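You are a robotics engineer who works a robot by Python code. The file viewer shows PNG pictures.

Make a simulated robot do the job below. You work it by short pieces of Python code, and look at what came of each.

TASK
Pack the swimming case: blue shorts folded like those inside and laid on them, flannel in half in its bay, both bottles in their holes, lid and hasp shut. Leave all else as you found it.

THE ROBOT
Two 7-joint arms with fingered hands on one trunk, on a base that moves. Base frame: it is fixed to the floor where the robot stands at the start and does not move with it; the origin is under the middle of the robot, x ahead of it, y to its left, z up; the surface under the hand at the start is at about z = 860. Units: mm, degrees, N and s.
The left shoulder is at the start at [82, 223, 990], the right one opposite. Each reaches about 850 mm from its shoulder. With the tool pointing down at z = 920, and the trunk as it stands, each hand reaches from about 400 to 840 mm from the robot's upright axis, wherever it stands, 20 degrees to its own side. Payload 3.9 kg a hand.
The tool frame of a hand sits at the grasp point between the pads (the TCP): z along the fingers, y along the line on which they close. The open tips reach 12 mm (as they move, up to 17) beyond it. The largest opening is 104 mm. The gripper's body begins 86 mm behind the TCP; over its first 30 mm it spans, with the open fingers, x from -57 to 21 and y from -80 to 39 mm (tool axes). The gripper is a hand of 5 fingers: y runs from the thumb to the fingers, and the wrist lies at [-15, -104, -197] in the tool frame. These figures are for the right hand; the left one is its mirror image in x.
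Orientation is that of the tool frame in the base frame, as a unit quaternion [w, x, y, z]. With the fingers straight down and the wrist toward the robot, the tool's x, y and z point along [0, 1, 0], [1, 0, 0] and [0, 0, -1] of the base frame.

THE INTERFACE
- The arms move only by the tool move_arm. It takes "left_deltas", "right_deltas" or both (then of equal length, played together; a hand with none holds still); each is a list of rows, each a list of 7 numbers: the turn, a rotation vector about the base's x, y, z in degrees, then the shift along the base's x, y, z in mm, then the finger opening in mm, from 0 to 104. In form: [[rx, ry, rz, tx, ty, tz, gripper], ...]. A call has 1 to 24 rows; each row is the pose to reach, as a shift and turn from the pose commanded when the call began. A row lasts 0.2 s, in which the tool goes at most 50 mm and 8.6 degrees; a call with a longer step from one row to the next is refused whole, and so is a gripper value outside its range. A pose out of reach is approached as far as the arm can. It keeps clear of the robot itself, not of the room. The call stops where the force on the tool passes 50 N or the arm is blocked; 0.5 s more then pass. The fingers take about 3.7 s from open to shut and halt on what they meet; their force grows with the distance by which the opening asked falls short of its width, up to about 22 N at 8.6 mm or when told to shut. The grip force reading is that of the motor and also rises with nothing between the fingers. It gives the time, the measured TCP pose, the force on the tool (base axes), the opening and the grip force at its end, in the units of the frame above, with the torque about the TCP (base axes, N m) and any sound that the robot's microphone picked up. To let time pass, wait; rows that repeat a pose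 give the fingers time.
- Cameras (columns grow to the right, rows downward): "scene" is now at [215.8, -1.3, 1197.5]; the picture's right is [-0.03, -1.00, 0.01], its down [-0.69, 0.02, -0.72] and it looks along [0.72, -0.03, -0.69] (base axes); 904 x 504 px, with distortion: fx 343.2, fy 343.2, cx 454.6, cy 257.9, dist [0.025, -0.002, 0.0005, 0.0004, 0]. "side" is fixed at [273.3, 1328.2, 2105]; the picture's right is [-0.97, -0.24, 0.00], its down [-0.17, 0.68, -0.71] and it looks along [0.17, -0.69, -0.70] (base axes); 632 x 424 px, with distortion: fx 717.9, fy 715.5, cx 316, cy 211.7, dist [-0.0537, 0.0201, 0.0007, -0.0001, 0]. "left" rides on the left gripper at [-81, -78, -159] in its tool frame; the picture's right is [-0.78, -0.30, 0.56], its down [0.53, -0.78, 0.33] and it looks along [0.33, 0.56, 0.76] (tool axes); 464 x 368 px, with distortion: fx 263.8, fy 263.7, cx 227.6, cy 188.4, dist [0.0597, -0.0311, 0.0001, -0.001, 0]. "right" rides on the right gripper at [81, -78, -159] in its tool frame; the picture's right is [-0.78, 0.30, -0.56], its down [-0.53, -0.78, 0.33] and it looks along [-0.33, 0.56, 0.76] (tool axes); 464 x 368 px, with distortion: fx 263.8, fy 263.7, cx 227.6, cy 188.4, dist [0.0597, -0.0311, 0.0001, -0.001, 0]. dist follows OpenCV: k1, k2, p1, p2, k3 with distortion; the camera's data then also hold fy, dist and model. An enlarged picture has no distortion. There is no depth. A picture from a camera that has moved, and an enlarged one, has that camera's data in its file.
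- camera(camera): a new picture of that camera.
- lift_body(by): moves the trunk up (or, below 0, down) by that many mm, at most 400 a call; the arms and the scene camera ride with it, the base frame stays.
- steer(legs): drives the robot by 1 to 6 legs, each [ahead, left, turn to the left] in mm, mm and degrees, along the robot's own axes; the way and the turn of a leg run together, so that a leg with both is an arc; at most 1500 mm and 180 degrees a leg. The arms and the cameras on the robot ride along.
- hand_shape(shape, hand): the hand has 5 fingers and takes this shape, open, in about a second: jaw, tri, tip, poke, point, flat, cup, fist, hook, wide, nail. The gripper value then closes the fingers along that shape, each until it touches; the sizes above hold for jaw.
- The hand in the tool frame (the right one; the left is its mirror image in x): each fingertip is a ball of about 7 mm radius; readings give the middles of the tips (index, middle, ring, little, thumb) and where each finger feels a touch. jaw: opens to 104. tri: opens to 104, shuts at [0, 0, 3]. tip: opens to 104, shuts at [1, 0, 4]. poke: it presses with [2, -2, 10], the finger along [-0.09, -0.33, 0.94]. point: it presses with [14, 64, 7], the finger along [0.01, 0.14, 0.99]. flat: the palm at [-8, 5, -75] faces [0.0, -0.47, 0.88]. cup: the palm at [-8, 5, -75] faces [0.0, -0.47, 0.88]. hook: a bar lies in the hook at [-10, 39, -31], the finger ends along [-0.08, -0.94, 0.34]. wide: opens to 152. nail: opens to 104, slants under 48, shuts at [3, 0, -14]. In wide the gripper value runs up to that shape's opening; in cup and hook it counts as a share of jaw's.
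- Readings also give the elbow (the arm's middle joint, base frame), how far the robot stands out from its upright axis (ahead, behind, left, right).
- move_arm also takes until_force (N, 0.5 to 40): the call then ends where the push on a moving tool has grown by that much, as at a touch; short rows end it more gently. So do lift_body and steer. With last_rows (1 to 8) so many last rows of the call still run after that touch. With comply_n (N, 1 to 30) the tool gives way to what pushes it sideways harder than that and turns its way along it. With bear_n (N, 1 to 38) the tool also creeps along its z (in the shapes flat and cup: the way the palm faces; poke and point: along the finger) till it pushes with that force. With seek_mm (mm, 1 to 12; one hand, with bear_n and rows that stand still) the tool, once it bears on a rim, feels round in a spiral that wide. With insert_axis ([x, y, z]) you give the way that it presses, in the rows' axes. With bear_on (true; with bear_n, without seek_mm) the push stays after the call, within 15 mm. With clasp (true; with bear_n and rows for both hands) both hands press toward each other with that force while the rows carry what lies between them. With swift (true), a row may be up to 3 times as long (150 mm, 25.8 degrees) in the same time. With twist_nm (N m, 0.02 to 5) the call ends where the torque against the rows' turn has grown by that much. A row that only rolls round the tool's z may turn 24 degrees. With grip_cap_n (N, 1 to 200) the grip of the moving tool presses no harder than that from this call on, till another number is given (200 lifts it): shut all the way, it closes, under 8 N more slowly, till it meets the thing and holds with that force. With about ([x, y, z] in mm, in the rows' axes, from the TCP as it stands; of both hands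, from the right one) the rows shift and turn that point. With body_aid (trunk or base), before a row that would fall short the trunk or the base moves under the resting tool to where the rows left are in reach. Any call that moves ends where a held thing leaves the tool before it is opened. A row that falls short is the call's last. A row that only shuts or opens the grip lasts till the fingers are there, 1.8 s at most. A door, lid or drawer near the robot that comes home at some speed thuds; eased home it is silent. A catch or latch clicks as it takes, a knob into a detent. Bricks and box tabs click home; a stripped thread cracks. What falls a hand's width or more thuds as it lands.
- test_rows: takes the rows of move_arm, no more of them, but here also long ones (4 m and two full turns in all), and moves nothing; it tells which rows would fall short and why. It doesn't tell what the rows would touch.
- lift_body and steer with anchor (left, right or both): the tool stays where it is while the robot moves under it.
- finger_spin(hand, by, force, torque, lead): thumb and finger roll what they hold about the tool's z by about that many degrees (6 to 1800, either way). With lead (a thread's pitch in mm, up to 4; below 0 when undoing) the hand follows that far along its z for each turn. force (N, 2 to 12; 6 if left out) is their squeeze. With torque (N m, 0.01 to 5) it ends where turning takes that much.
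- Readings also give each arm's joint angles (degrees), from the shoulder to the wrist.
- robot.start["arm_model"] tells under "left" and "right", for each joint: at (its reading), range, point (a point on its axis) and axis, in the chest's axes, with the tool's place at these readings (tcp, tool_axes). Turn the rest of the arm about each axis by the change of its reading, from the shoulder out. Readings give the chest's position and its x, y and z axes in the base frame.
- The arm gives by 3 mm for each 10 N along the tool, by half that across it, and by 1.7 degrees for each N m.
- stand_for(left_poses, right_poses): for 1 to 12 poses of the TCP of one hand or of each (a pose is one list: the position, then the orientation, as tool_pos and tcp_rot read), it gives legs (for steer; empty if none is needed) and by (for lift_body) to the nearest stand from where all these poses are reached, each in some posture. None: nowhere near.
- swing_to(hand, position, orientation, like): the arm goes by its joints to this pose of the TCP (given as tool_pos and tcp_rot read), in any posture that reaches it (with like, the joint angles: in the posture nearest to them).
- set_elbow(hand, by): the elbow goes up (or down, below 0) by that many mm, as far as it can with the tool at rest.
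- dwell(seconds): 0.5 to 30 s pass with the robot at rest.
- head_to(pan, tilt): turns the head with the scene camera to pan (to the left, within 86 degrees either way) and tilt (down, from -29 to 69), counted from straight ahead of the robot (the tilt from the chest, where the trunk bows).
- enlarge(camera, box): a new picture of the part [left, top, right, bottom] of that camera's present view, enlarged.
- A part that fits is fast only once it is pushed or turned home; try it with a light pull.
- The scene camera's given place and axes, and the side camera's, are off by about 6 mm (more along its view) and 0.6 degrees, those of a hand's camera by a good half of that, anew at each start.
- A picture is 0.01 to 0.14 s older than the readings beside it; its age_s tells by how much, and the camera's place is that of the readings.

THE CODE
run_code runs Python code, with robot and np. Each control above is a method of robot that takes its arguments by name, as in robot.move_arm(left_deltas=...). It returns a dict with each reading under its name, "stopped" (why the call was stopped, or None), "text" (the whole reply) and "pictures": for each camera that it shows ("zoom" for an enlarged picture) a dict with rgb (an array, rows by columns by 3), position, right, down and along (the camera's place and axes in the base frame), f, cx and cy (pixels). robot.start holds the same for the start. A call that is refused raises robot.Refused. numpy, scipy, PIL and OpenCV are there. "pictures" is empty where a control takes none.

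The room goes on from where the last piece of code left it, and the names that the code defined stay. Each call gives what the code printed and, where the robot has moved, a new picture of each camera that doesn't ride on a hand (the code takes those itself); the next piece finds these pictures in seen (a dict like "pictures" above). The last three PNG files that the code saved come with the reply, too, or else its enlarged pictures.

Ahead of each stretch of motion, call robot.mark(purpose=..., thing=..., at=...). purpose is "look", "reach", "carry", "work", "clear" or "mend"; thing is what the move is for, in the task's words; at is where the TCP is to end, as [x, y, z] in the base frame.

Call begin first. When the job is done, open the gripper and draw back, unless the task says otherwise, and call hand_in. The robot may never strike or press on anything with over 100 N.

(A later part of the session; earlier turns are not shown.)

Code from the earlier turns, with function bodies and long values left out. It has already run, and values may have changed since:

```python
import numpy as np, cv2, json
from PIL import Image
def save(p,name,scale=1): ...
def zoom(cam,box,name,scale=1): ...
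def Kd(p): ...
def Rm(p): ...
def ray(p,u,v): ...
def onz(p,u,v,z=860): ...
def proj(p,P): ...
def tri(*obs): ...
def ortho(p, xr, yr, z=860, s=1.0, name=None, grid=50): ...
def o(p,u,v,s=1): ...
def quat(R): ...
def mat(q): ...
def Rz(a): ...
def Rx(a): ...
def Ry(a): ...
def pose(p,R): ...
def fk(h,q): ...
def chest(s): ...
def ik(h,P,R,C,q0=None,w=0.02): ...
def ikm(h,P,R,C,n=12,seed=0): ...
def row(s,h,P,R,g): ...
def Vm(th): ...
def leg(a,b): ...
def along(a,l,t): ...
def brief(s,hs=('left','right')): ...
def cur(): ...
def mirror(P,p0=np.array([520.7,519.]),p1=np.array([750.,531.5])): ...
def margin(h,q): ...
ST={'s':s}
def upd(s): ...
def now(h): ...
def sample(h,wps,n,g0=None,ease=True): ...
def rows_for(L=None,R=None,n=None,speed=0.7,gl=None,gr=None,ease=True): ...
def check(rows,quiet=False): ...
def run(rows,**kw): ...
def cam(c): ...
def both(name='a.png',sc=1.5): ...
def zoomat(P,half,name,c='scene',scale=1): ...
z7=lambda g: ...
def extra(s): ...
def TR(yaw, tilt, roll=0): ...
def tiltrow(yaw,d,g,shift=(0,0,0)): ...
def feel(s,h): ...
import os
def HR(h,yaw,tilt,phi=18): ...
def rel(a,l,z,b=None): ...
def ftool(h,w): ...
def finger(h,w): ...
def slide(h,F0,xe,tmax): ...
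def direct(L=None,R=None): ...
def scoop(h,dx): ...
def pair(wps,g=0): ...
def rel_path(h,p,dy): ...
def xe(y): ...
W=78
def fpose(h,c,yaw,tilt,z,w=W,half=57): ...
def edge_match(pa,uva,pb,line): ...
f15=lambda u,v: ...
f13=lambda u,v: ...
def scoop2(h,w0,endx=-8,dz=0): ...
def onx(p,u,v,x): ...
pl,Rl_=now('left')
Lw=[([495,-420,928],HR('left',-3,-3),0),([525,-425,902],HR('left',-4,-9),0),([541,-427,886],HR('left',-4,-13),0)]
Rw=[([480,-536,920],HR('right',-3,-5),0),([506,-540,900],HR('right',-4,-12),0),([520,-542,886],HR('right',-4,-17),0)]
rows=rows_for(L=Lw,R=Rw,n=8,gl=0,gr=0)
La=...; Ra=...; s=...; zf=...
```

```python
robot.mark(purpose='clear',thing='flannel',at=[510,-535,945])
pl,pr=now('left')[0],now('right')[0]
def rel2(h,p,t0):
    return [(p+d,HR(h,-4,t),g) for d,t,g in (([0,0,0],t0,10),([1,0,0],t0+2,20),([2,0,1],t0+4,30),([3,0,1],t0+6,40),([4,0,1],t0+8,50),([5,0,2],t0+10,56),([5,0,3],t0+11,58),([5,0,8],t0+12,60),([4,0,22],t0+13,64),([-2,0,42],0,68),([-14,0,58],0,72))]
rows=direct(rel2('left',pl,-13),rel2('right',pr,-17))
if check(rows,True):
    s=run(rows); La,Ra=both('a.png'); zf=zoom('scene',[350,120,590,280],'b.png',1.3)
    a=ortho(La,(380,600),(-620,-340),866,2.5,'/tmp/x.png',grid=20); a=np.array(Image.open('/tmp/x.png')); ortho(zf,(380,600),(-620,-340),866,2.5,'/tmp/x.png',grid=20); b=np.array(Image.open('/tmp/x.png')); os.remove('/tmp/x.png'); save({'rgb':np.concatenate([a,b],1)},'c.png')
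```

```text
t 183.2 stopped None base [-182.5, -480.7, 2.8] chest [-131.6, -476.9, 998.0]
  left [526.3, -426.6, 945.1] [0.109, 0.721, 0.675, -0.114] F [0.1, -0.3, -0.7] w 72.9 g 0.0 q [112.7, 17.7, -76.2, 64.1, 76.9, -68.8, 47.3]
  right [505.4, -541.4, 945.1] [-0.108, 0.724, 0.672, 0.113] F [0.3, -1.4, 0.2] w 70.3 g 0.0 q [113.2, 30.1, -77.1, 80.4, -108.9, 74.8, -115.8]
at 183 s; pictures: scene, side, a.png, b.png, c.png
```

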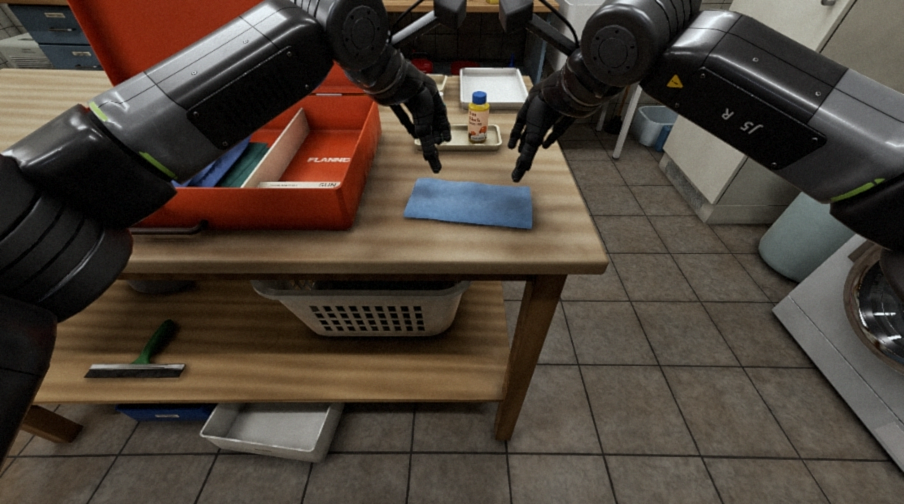

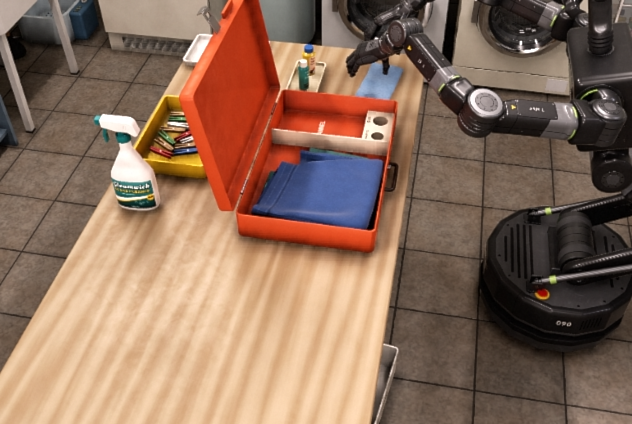

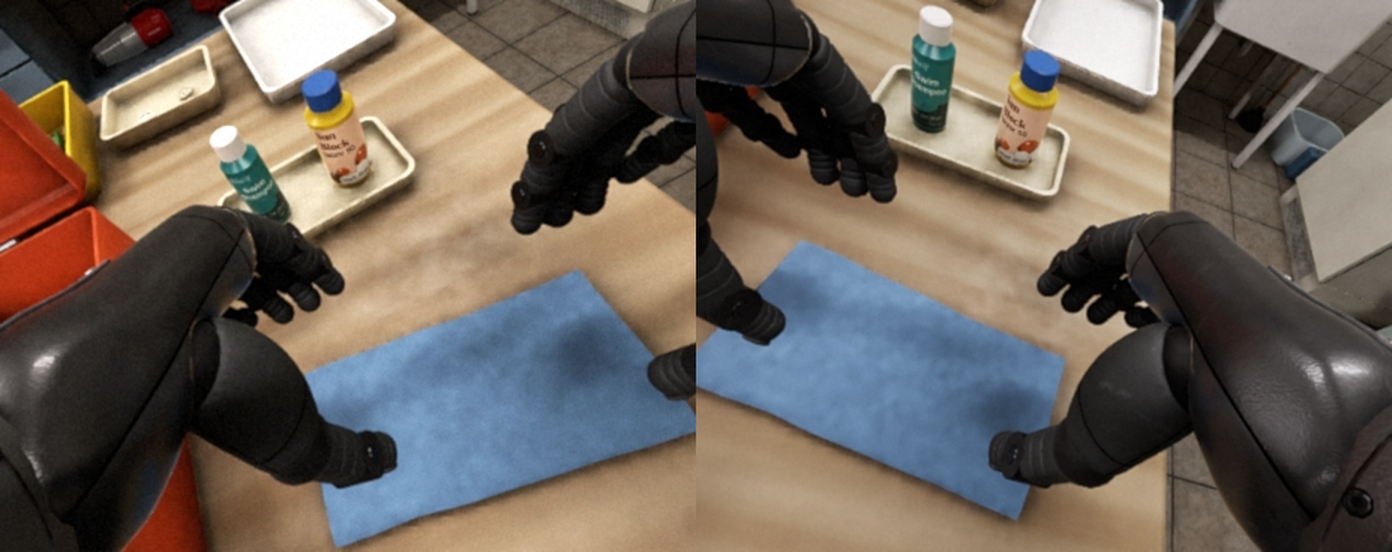

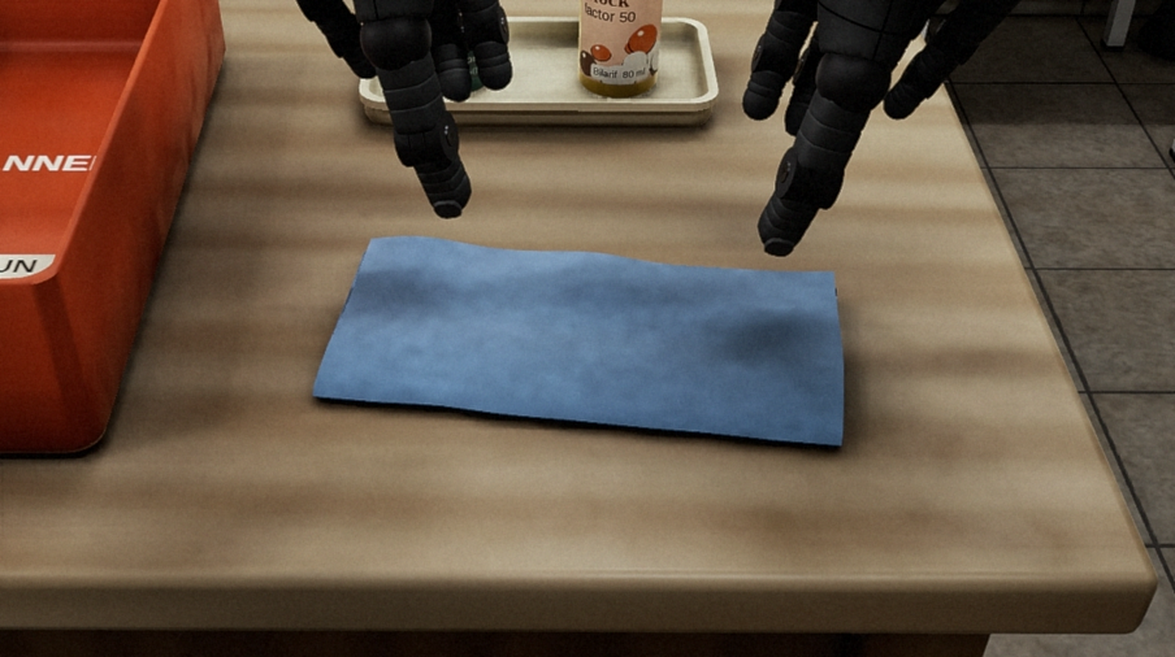

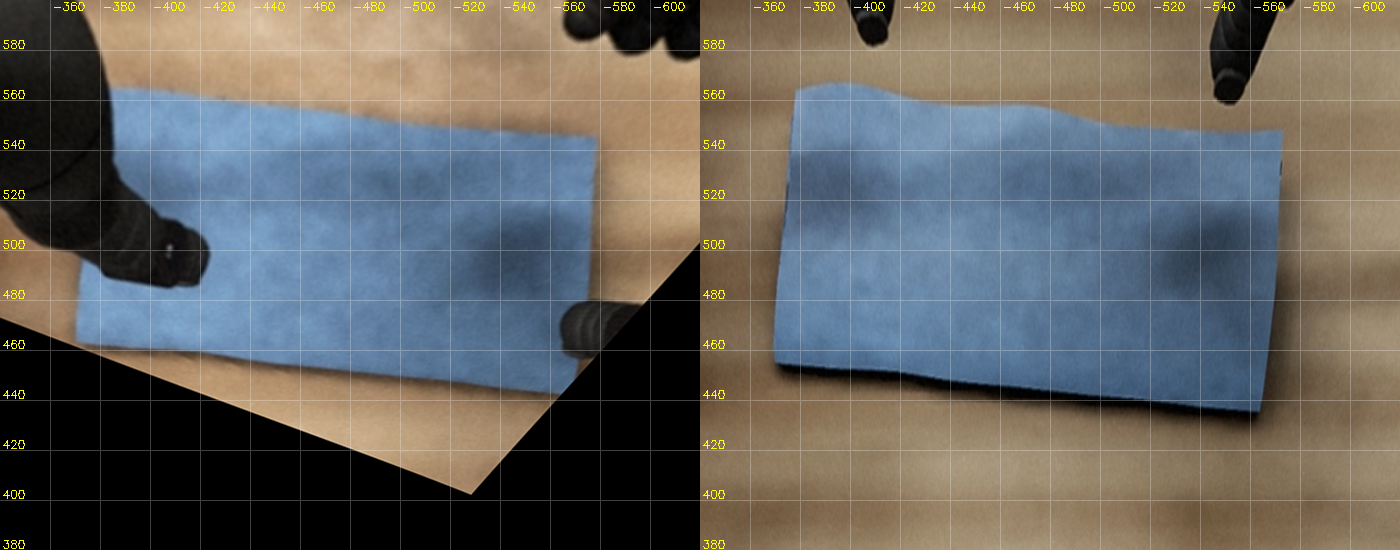

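```python
robot.mark(purpose='reach',thing='flannel',at=[441,-466,878])
def f1(w): return np.array([-2.5,w/2+7,4.])
def rpose(F,yaw,tilt,w=W):
    R=TR(yaw,tilt); return (np.array(F,float)-R@f1(w),R,w)
F0=np.array([486,-475.]); F1=np.array([xe(-472)+7,-472.])
hd=s['robot x, y, heading'][2]
Lw=[([470,-380,1010],HR('left',0,0,12),80),(rel(430,300,1050),HR('left',hd,0,4),95),(rel(310,400,1040),TR(hd+10,0),104)]
Rw=[rpose([535,-538,940],-4,-1),rpose([497,-490,910],-5,-1),rpose([*F0,877],-5.8,-1)]
rows=rows_for(L=Lw,R=Rw,n=16)
pl,pr=now('left')[0],now('right')[0]
print([round(np.linalg.norm(pl+a[3:6]-pr-b[3:6])) for a,b in zip(np.array(rows['left_deltas']),np.array(rows['right_deltas']))])
ok=check(rows,True)
C=chest(s); P,R_,_=rpose([*F1,873],2.7,28); print(ik('right',P,R_,C,s['right_joint angles'],w=0.03)[:3])
```

```text
[126, 142, 165, 190, 221, 256, 294, 334, 370, 399, 425, 451, 478, 504, 527, 545]
(array([ 106.19097755,   21.83390999,  -92.93614551,  127.63602468,
       -154.09017728,  103.13606057,  -80.81141058]), np.float64(0.01735752780699608), np.float64(0.00885535456269116))
at 183 s; pictures: scene, side
```

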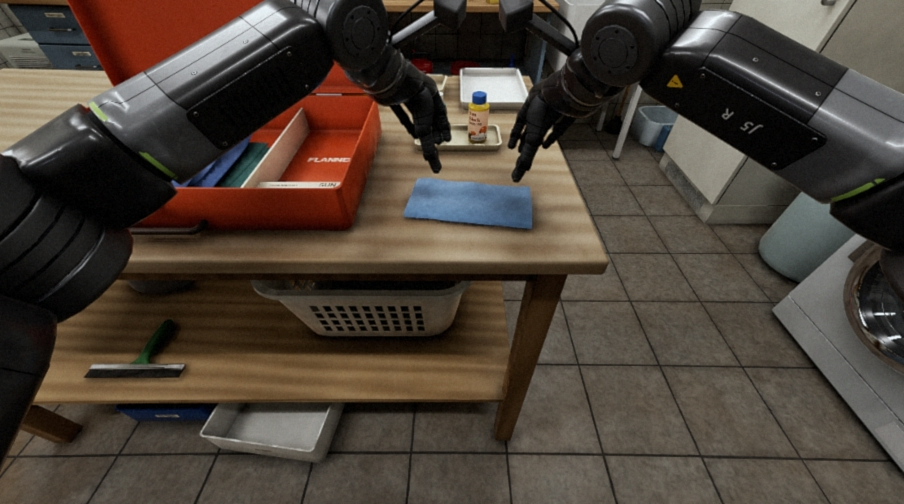

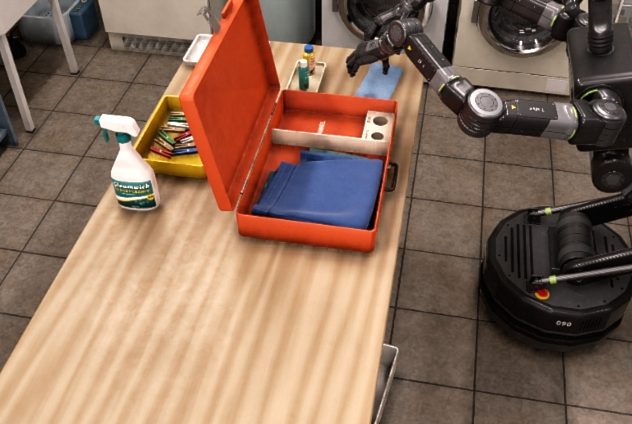

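```python
print(np.round(np.array(rows['right_deltas']) if isinstance(rows,dict) else rows,1))
```

```text
[[ -1.3   0.2   0.   -0.1   0.1  -0.   70.9]
 [ -3.    0.3   0.1  -0.6   0.3  -0.   71.6]
 [ -5.    0.6   0.1  -1.6   0.8  -0.   72.5]
 [ -7.3   0.8   0.2  -3.3   1.6  -0.   73.5]
 [ -9.8   1.1   0.2  -5.7   2.9  -0.1  74.5]
 [-12.5   1.4   0.3  -8.7   4.6  -0.1  75.7]
 [-15.2   1.7   0.4 -12.3   6.7  -0.2  76.9]
 [-17.9   2.    0.4 -16.3   9.3  -0.3  78. ]
 [-17.9   2.1   0.2 -23.4  16.9  -3.2  78. ]
 [-17.9   2.1  -0.1 -33.6  30.   -9.9  78. ]
 [-17.9   2.1  -0.3 -43.9  44.  -18.5  78. ]
 [-17.9   2.2  -0.5 -51.9  55.1 -27.4  78. ]
 [-17.9   2.2  -0.8 -56.9  62.  -36.1  78. ]
 [-17.9   2.2  -1.  -60.6  67.2 -46.   78. ]
 [-17.8   2.3  -1.2 -63.2  71.  -55.4  78. ]
 [-17.8   2.3  -1.4 -64.8  73.5 -63.3  78. ]]
at 183 s; pictures: none, as the robot has not moved
```

```python
p=cam('scene'); save(p,'a.png',1.5)
La,Ra=both('b.png')
q=cam('side'); save(q,'c.png',2)
brief(ST['s'])
```

```text
t 183.2 stopped None base [-182.5, -480.7, 2.8] chest [-131.6, -476.9, 998.0]
  left [526.3, -426.6, 945.1] [0.109, 0.721, 0.675, -0.114] F [0.1, -0.3, -0.7] w 72.9 g 0.0 q [112.7, 17.7, -76.2, 64.1, 76.9, -68.8, 47.3]
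  right [505.4, -541.4, 945.1] [-0.108, 0.724, 0.672, 0.113] F [0.3, -1.4, 0.2] w 70.3 g 0.0 q [113.2, 30.1, -77.1, 80.4, -108.9, 74.8, -115.8]
at 183 s; pictures: a.png, b.png, c.png
```

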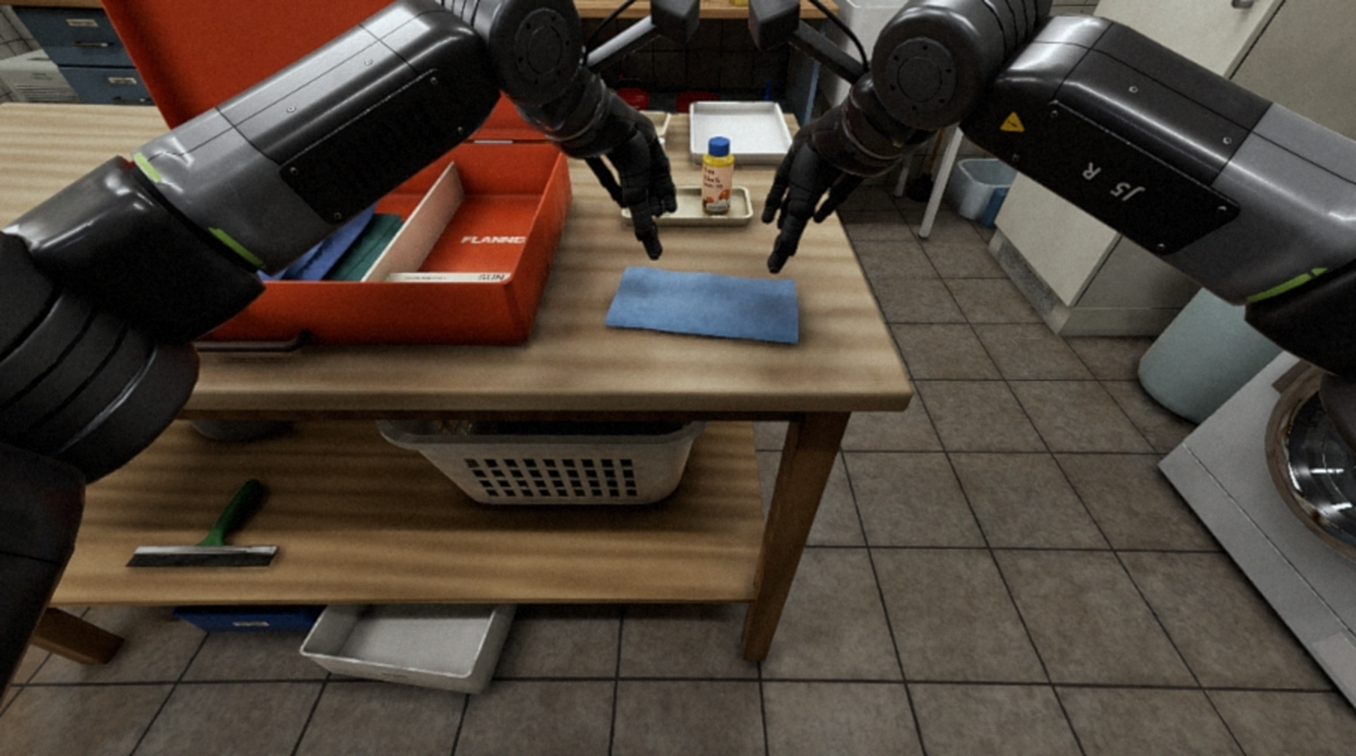

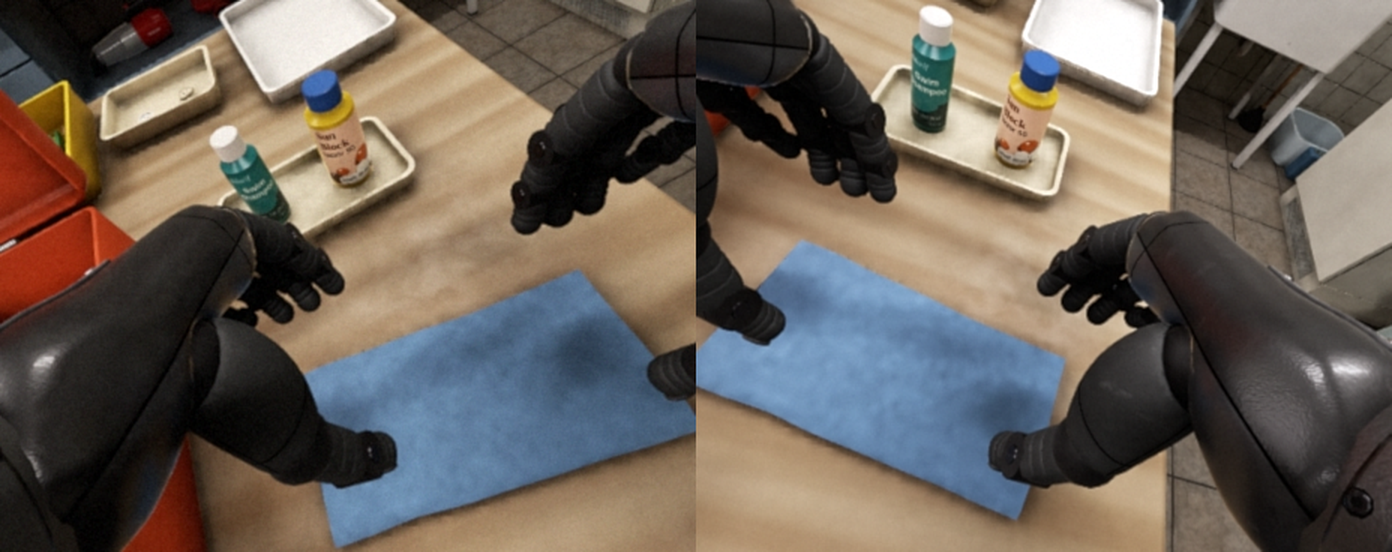

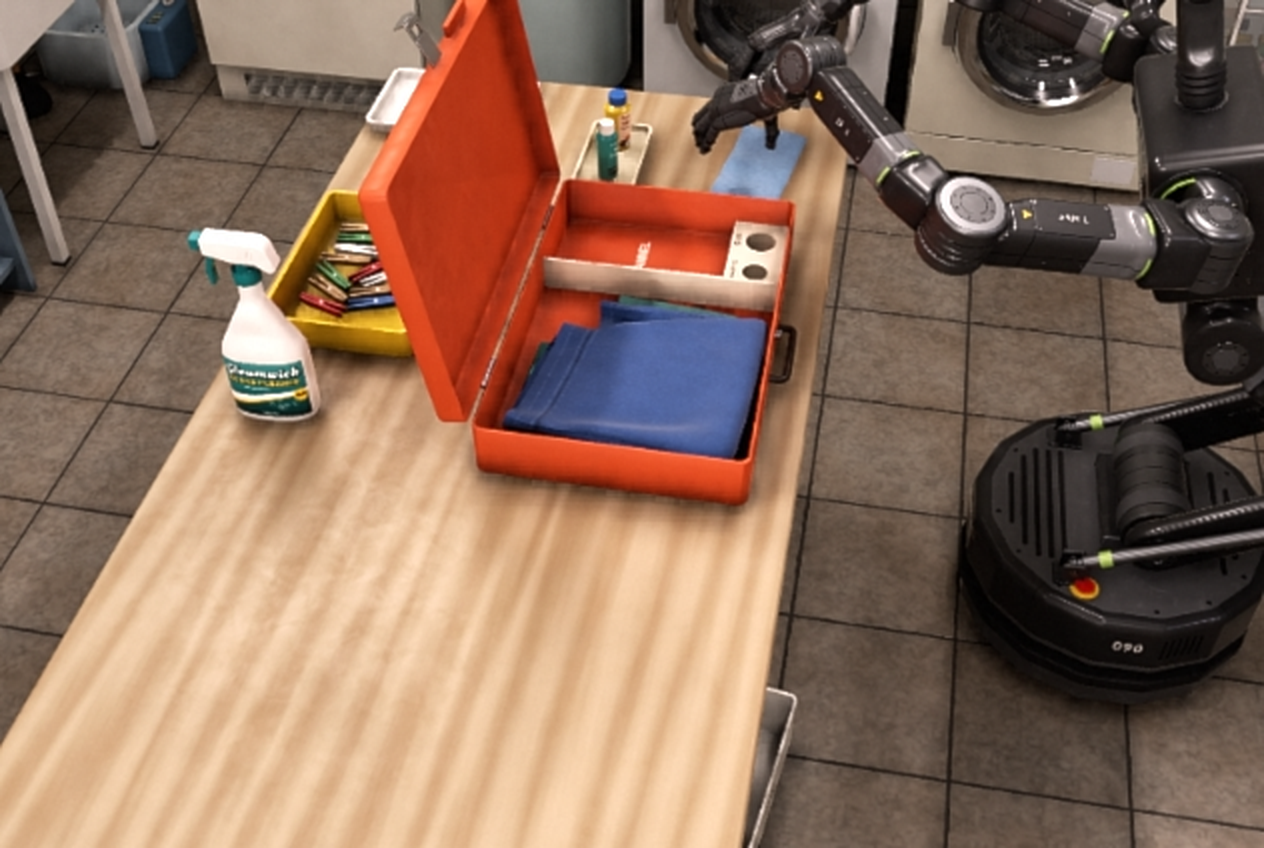

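```python
print(rows.keys(), F0)
robot.mark(purpose='reach',thing='flannel',at=[float(x) for x in rpose([*F0,877],-5.8,-1)[0]])
if check(rows):
    s=run(rows)
    s=run({'right_deltas':[[0,0,0,0,0,-1,W],[0,0,0,0,0,-2,W],[0,0,0,0,0,-3,W]]},bear_n=3)
    feel(s,'right'); extra(s)
    Ra=cam('right'); save(Ra,'a.png',2)
```

```text
dict_keys(['left_deltas', 'right_deltas']) [ 486. -475.]
TEST: every row is in reach
left fingertips at the last pose, as now bent (base frame): [[151.0, -62.0, 1035.0], [147.0, -46.0, 1035.0], [144.0, -29.0, 1038.0], [140.0, -15.0, 1052.0], [65.0, -76.0, 1036.0]]
right fingertips at the last pose, as now bent (base frame): [[485.0, -467.0, 877.0], [483.0, -484.0, 877.0], [481.0, -500.0, 881.0], [482.0, -516.0, 894.0], [397.0, -464.0, 879.0]]
t 188.1 stopped None base [-182.5, -480.7, 2.8] chest [-134.8, -475.0, 1000.3]
  left [107.4, -64.4, 1039.7] [-0.001, 0.625, 0.78, 0.001] F [0.0, -0.4, -0.4] w 98.0 g 0.0 q [136.2, 91.2, -57.3, 125.8, 101.8, -115.7, 43.7]
  right [441.3, -468.3, 881.9] [-0.006, 0.739, 0.674, -0.007] F [-0.5, -0.4, 0.5] w 75.8 g 0.1 q [114.4, 16.5, -87.2, 86.1, -116.2, 88.2, -103.0]
t 189.6 stopped None base [-182.6, -480.7, 2.8] chest [-135.3, -474.9, 1000.3]
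  right [441.4, -468.1, 878.7] [-0.004, 0.74, 0.673, -0.005] F [-1.0, -0.3, 3.0] w 76.2 g 0.0 q [114.1, 16.6, -87.5, 86.3, -116.7, 87.9, -102.7]
   tilt -0.7 T [0.06, -0.14, 0.06] Ttool [-0.13  0.07 -0.06] meanF None touch None 
   tips [[5.9, 46.2, 3.5], [-12.2, 45.6, 3.8], [-26.9, 46.3, -0.3], [-42.9, 46.4, -14.1], [-1.5, -46.2, 3.8]]
['left_fingertips: [[-6.0, 57.2, 3.0], [11.2, 58.9, 4.4], [27.4, 59.9, 0.0], [42.6, 57.5, -19.0], [-0.5, -59.0, 1.4]]', 'right_fingertips: [[5.9, 46.2, 3.5], [-12.2, 45.6, 3.8], [-26.9, 46.3, -0.3], [-42.9, 46.4, -14.1], [-1.5, -46.2, 3.8]]']
at 191 s; pictures: scene, side, a.png
```

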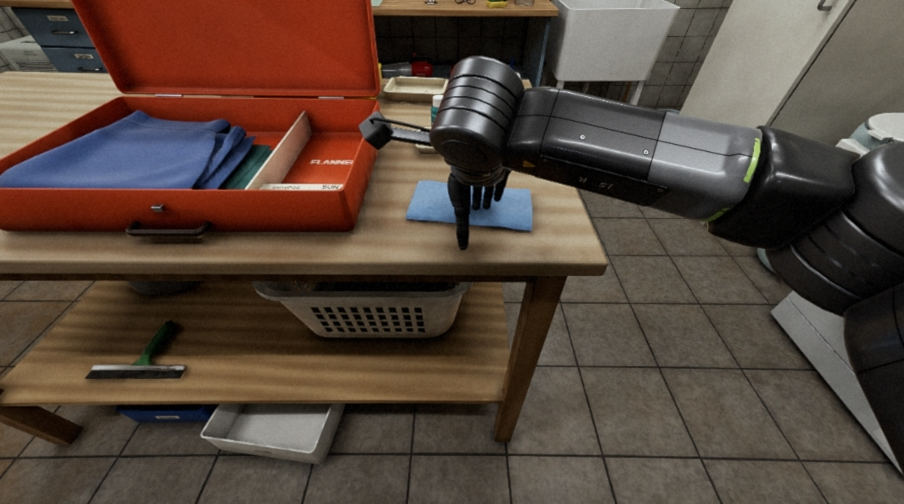

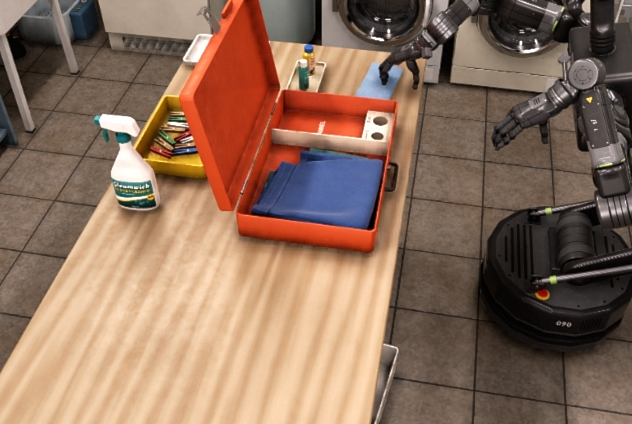

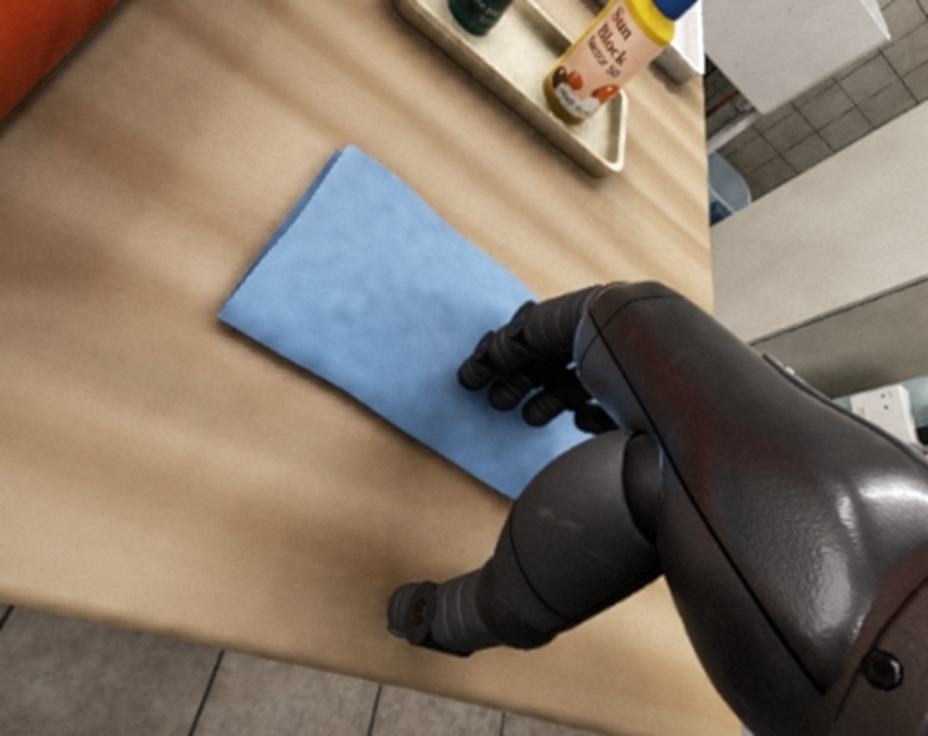

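```python
p0,R0=now('right'); Fn=p0+R0@f1(W); print(Fn)
F1=np.array([xe(-472)+7,-472,Fn[2]])
N=16; wp=[]
for i in range(1,N+1):
    u=i/N; u=0.5*u+0.5*(3*u*u-2*u**3)
    F=Fn+(F1-Fn)*u
    tl=np.interp(F[0],[F1[0],450],[28,-0.7]); yw=np.interp(u,[0,0.8],[-5.5,2.7])
    wp.append(rpose(F,yw,tl))
rows=direct(R=wp)
robot.mark(purpose='work',thing='flannel',at=[float(x) for x in wp[-1][0]])
if check(rows):
    s=run(rows,bear_n=3); feel(s,'right')
    p0,R0=now('right'); print('F',p0+R0@f1(W))
    Ra=cam('right'); save(Ra,'a.png',2)
    zoomat([400,-470,860],120,'b.png')
```

```text
[ 486.9022727  -474.94481845  874.12379644]
TEST: every row is in reach
right fingertips at the last pose, as now bent (base frame): [[381.0, -463.0, 873.0], [382.0, -480.0, 872.0], [381.0, -497.0, 875.0], [376.0, -513.0, 888.0], [300.0, -475.0, 830.0]]
t 195.5 stopped None base [-182.5, -480.7, 2.8] chest [-135.4, -475.2, 1000.3]
  right [340.6, -471.9, 854.5] [0.166, 0.671, 0.7, 0.178] F [1.1, -2.3, 3.4] w 77.0 g 0.1 q [112.1, 22.1, -99.4, 127.6, -151.1, 99.3, -74.6]
   tilt 28.2 T [0.17, -0.14, 0.23] Ttool [-0.15  0.25 -0.13] meanF None touch None 
   tips [[6.7, 47.8, 4.1], [-11.3, 46.5, 4.4], [-26.9, 46.3, -0.3], [-42.9, 46.4, -14.1], [-0.7, -46.9, 2.8]]
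F [ 383.11086864 -472.65189223  872.6799534 ]
at 198 s; pictures: scene, side, a.png, b.png
```

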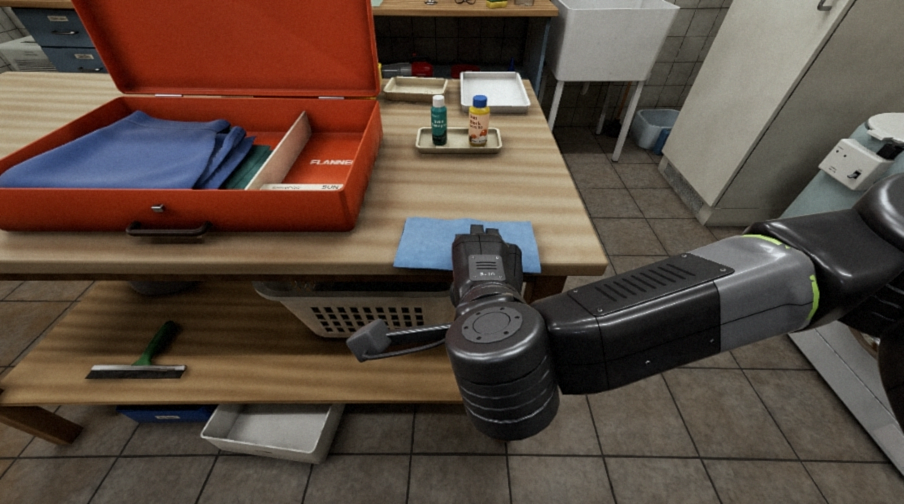

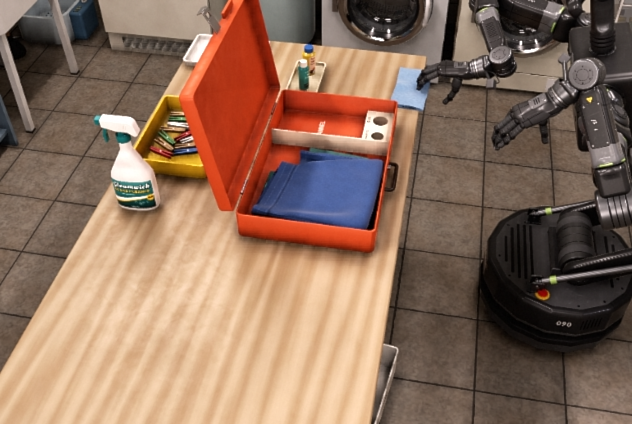

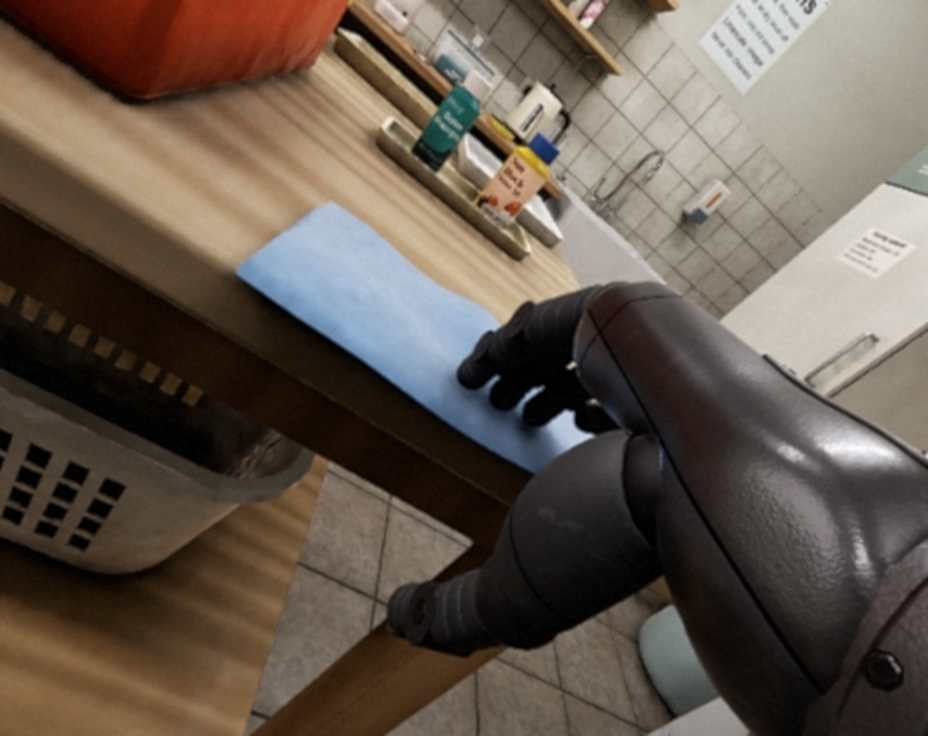

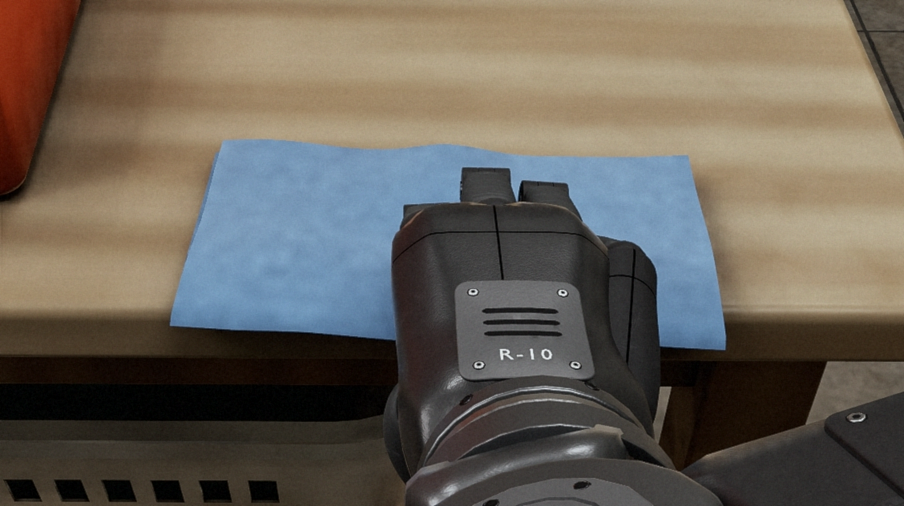

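```python
Z=zoomat([400,-470,860],120,'b.png')
X,e=tri(o(Ra,236,272,2),(Z,171,325)); print(X,e,'edge',xe(X[1]))
X2,e=tri(o(Ra,330,201,2),(Z,224,140)); print(X2,e)
for z in (868,864,860): print(z,[onz(*o(Ra,u,v,2),z).round() for u,v in ((236,272),(400,390),(470,437),(530,472))], [onz(Z,u,v,z).round() for u,v in ((171,325),(393,340),(725,349),(688,155),(445,144))])
wp=scoop2('right',W)
for P,R,w in wp:
    print(P.round(),w,'thumb',(P+R@np.array([0,-(w/2+7),2.5])).round(),'fing',(P+R@f1(w)).round())
```

```text
[ 343.2 -374.8  873.9] [2.2, 2.2] edge 370.6208
[ 446.5 -378.2  874.6] [2.1, 2.1]
868 [array([ 352., -376.,  868.]), array([ 348., -439.,  868.]), array([ 348., -470.,  868.]), array([ 352., -500.,  868.])] [array([ 350., -371.,  868.]), array([ 346., -450.,  868.]), array([ 347., -565.,  868.]), array([ 455., -564.,  868.]), array([ 458., -465.,  868.])]
864 [array([ 359., -375.,  864.]), array([ 355., -441.,  864.]), array([ 355., -474.,  864.]), array([ 359., -505.,  864.])] [array([ 353., -370.,  864.]), array([ 350., -449.,  864.]), array([ 351., -566.,  864.]), array([ 460., -565.,  864.]), array([ 463., -465.,  864.])]
860 [array([ 366., -373.,  860.]), array([ 362., -443.,  860.]), array([ 362., -477.,  860.]), array([ 366., -509.,  860.])] [array([ 357., -368.,  860.]), array([ 354., -449.,  860.]), array([ 355., -567.,  860.]), array([ 466., -566.,  860.]), array([ 468., -465.,  860.])]
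[ 343. -472.  860.] 78.0 thumb [ 303. -473.  836.] fing [ 385. -473.  878.]
[ 364. -471.  861.] 78.0 thumb [ 325. -472.  837.] fing [ 407. -472.  879.]
[ 379. -470.  862.] 72.5 thumb [ 342. -472.  840.] fing [ 419. -471.  879.]
[ 384. -470.  864.] 67.0 thumb [ 350. -471.  843.] fing [ 422. -471.  880.]
[ 388. -470.  866.] 61.5 thumb [ 356. -471.  846.] fing [ 423. -471.  880.]
[ 388. -470.  868.] 56.0 thumb [ 358. -471.  849.] fing [ 421. -471.  880.]
[ 388. -470.  869.] 50.5 thumb [ 361. -471.  852.] fing [ 419. -471.  881.]
[ 387. -470.  870.] 45.0 thumb [ 362. -471.  854.] fing [ 415. -471.  881.]
[ 385. -470.  872.] 39.5 thumb [ 363. -471.  857.] fing [ 410. -471.  881.]
[ 383. -470.  873.] 34.0 thumb [ 363. -471.  859.] fing [ 406. -471.  881.]
[ 382. -470.  874.] 28.5 thumb [ 364. -471.  862.] fing [ 402. -472.  880.]
[ 380. -470.  875.] 23.0 thumb [ 365. -471.  864.] fing [ 398. -472.  880.]
[ 378. -470.  875.] 17.5 thumb [ 366. -471.  866.] fing [ 394. -472.  879.]
[ 377. -470.  876.] 12.0 thumb [ 366. -470.  868.] fing [ 390. -472.  879.]
[ 375. -470.  876.] 6.5 thumb [ 367. -470.  869.] fing [ 386. -472.  878.]
[ 375. -470.  876.] 0 thumb [ 370. -470.  871.] fing [ 383. -472.  876.]
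at 201 s; pictures: b.png
```

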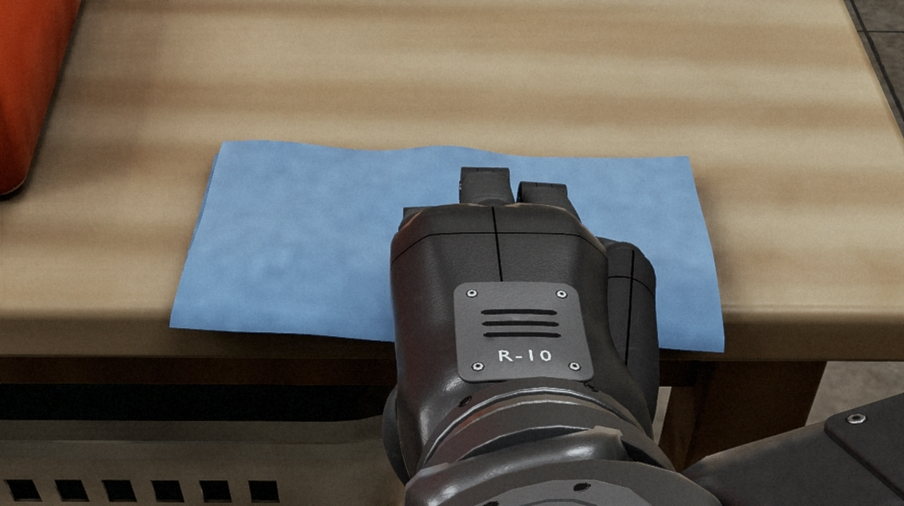

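```python
rows=direct(R=wp)
robot.mark(purpose='reach',thing='flannel',at=[float(x) for x in wp[-1][0]])
if check(rows):
    s=run(rows); feel(s,'right')
    Ra=cam('right'); save(Ra,'a.png',2)
    Z=zoomat([400,-470,860],120,'b.png')
```

```text
TEST: every row is in reach
right fingertips at the last pose, as now bent (base frame): [[417.0, -462.0, 892.0], [418.0, -479.0, 892.0], [417.0, -495.0, 895.0], [412.0, -512.0, 908.0], [335.0, -473.0, 849.0]]
t 206.0 stopped None base [-182.5, -480.7, 2.8] chest [-135.0, -475.1, 1000.0]
  right [374.9, -469.9, 874.5] [0.164, 0.672, 0.701, 0.174] F [0.4, -1.7, -0.4] w 0.0 g 22.2 q [117.3, 22.8, -100.5, 121.4, -146.7, 91.6, -76.9]
   tilt 27.7 T [0.17, -0.04, 0.24] Ttool [-0.05  0.26 -0.13] meanF None touch None 
   tips [[8.3, 1.9, 4.3], [-10.8, 2.1, 3.2], [-27.5, 1.5, 1.3], [-43.0, 3.2, -11.8], [-0.4, 0.4, 1.0]]
at 209 s; pictures: scene, side, a.png, b.png
```

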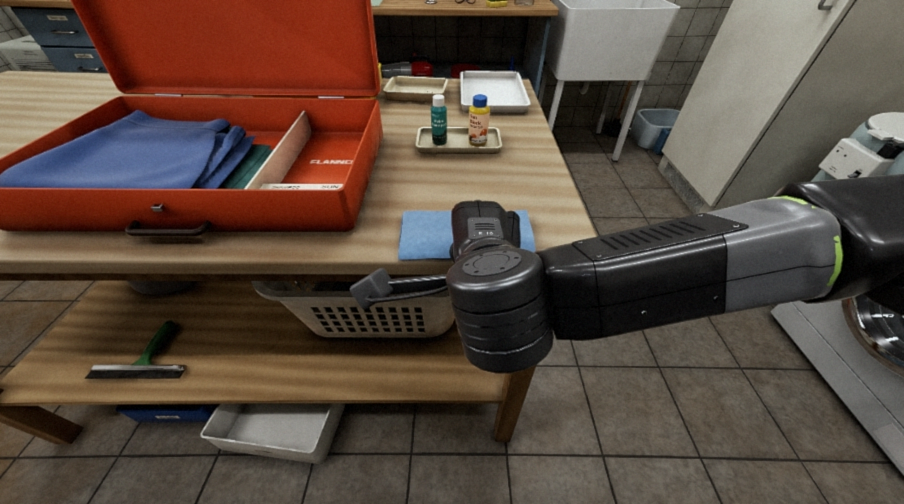

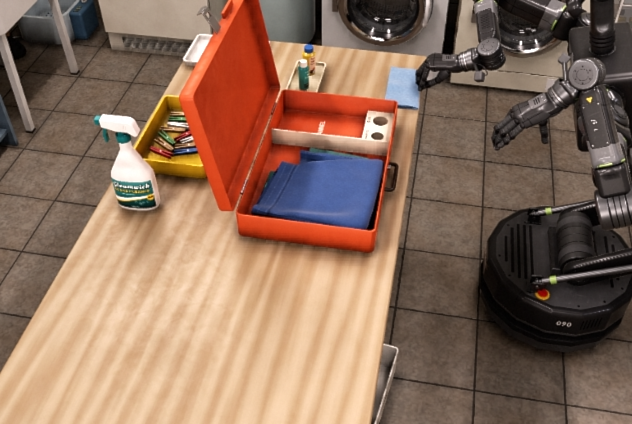

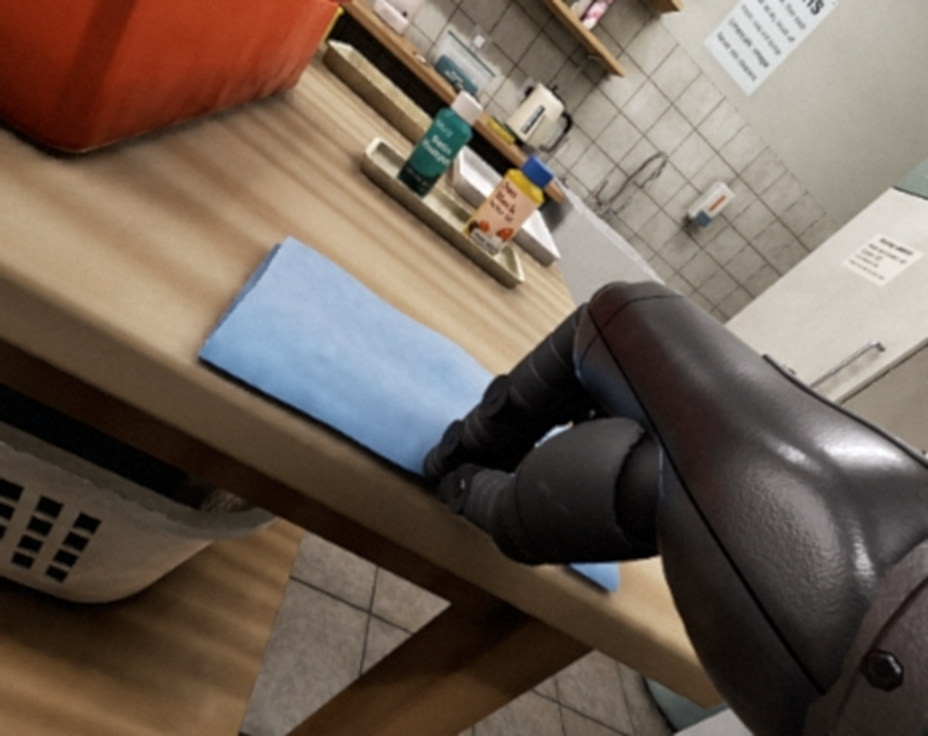

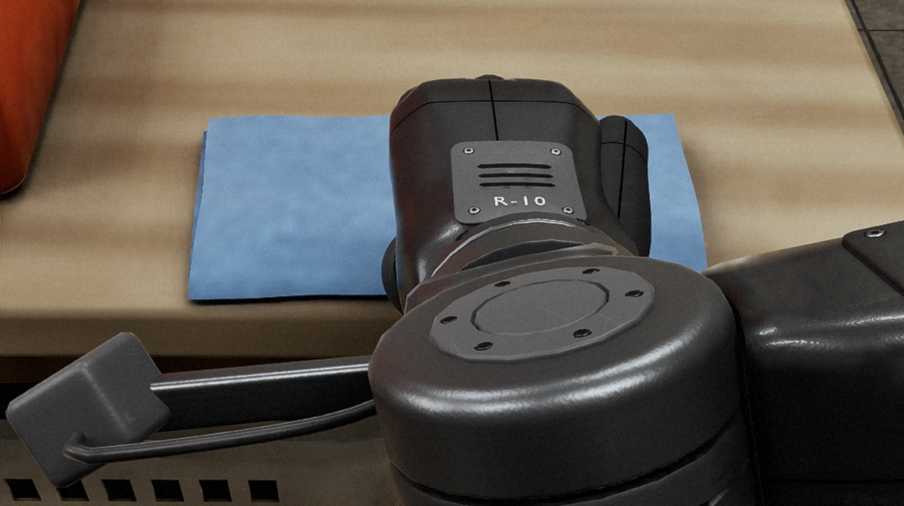

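```python
Zr=zoom('right',[150,170,290,281],'a.png',2)
Z=zoomat([400,-470,860],120,'b.png')
X,e=tri(o(Ra,199,356,2),(Z,189,298)); print(X,e,'edge',xe(X[1]))
X2,e=tri(o(Ra,289,236,2),(Z,209,117)); print(X2,e)
for z in (872,868,864): print(z,[onz(*o(Ra,u,v,2),z).round() for u,v in ((199,356),(310,415),(420,472),(618,590))], [onz(Z,u,v,z).round() for u,v in ((189,298),(385,294),(675,113),(209,117))])
print(s['text'])
```

```text
[ 340.1 -382.1  890.3] [0.9, 0.9] edge 370.9566
[ 455.1 -371.6  878.7] [2.3, 2.3]
872 [array([ 362., -380.,  872.]), array([ 365., -416.,  872.]), array([ 370., -459.,  872.]), array([ 375., -560.,  872.])] [array([ 359., -376.,  872.]), array([ 365., -446.,  872.]), array([ 478., -560.,  872.]), array([ 465., -367.,  872.])]
868 [array([ 367., -380.,  868.]), array([ 370., -417.,  868.]), array([ 376., -461.,  868.]), array([ 380., -566.,  868.])] [array([ 363., -375.,  868.]), array([ 369., -445.,  868.]), array([ 483., -561.,  868.]), array([ 471., -366.,  868.])]
864 [array([ 372., -379.,  864.]), array([ 376., -417.,  864.]), array([ 381., -463.,  864.]), array([ 386., -572.,  864.])] [array([ 367., -374.,  864.]), array([ 373., -445.,  864.]), array([ 488., -563.,  864.]), array([ 476., -365.,  864.])]
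time: 206.0
left_tool_pos: [107.4, -64.4, 1039.7]
left_tcp_rot: [-0.001, 0.625, 0.78, 0.001]
left_contact_force: [-0.1, -0.4, -0.5]
left_wrist_torque: [0.06, -0.05, 0.04]
left_width: 98.0
left_grasp_force: 0.1
left_shape: jaw
left_fingertips: [[-6.0, 57.2, 3.0], [11.2, 58.9, 4.4], [27.4, 59.9, 0.0], [42.6, 57.5, -19.0], [-0.5, -59.0, 1.4]]
left_joint angles: [136.1, 91.2, -57.3, 125.8, 101.8, -115.7, 43.7]
left_elbow: [-121.0, 75.0, 1005.0]
right_tool_pos: [374.9, -469.9, 874.5]
right_tcp_rot: [0.164, 0.672, 0.701, 0.174]
right_contact_force: [0.4, -1.7, -0.4]
right_wrist_torque: [0.17, -0.04, 0.24]
right_width: 0.0
right_grasp_force: 22.2
right_shape: jaw
right_fingertips: [[8.3, 1.9, 4.3], [-10.8, 2.1, 3.2], [-27.5, 1.5, 1.3], [-43.0, 3.2, -11.8], [-0.4, 0.4, 1.0]]
right_joint angles: [117.3, 22.8, -100.5, 121.4, -146.7, 91.6, -76.9]
right_elbow: [220.0, -792.0, 1055.0]
right joints allow a turn about the tool's z of: [280.0, -70.0]
trunk travel left (down, up): [-124.0, 268.0]
robot x, y, heading: [-182.5, -480.7, 2.8]
stands out: [580.0, 440.0, 620.0, 390.0]
chest position: [-135.0, -475.1, 1000.0]
chest axes: [[0.9665, 0.0453, -0.2527], [-0.0472, 0.9989, -0.0017], [0.2524, 0.0135, 0.9675]]
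head pan, tilt: [0.0, 30.0]
at 212 s; pictures: a.png, b.png
```

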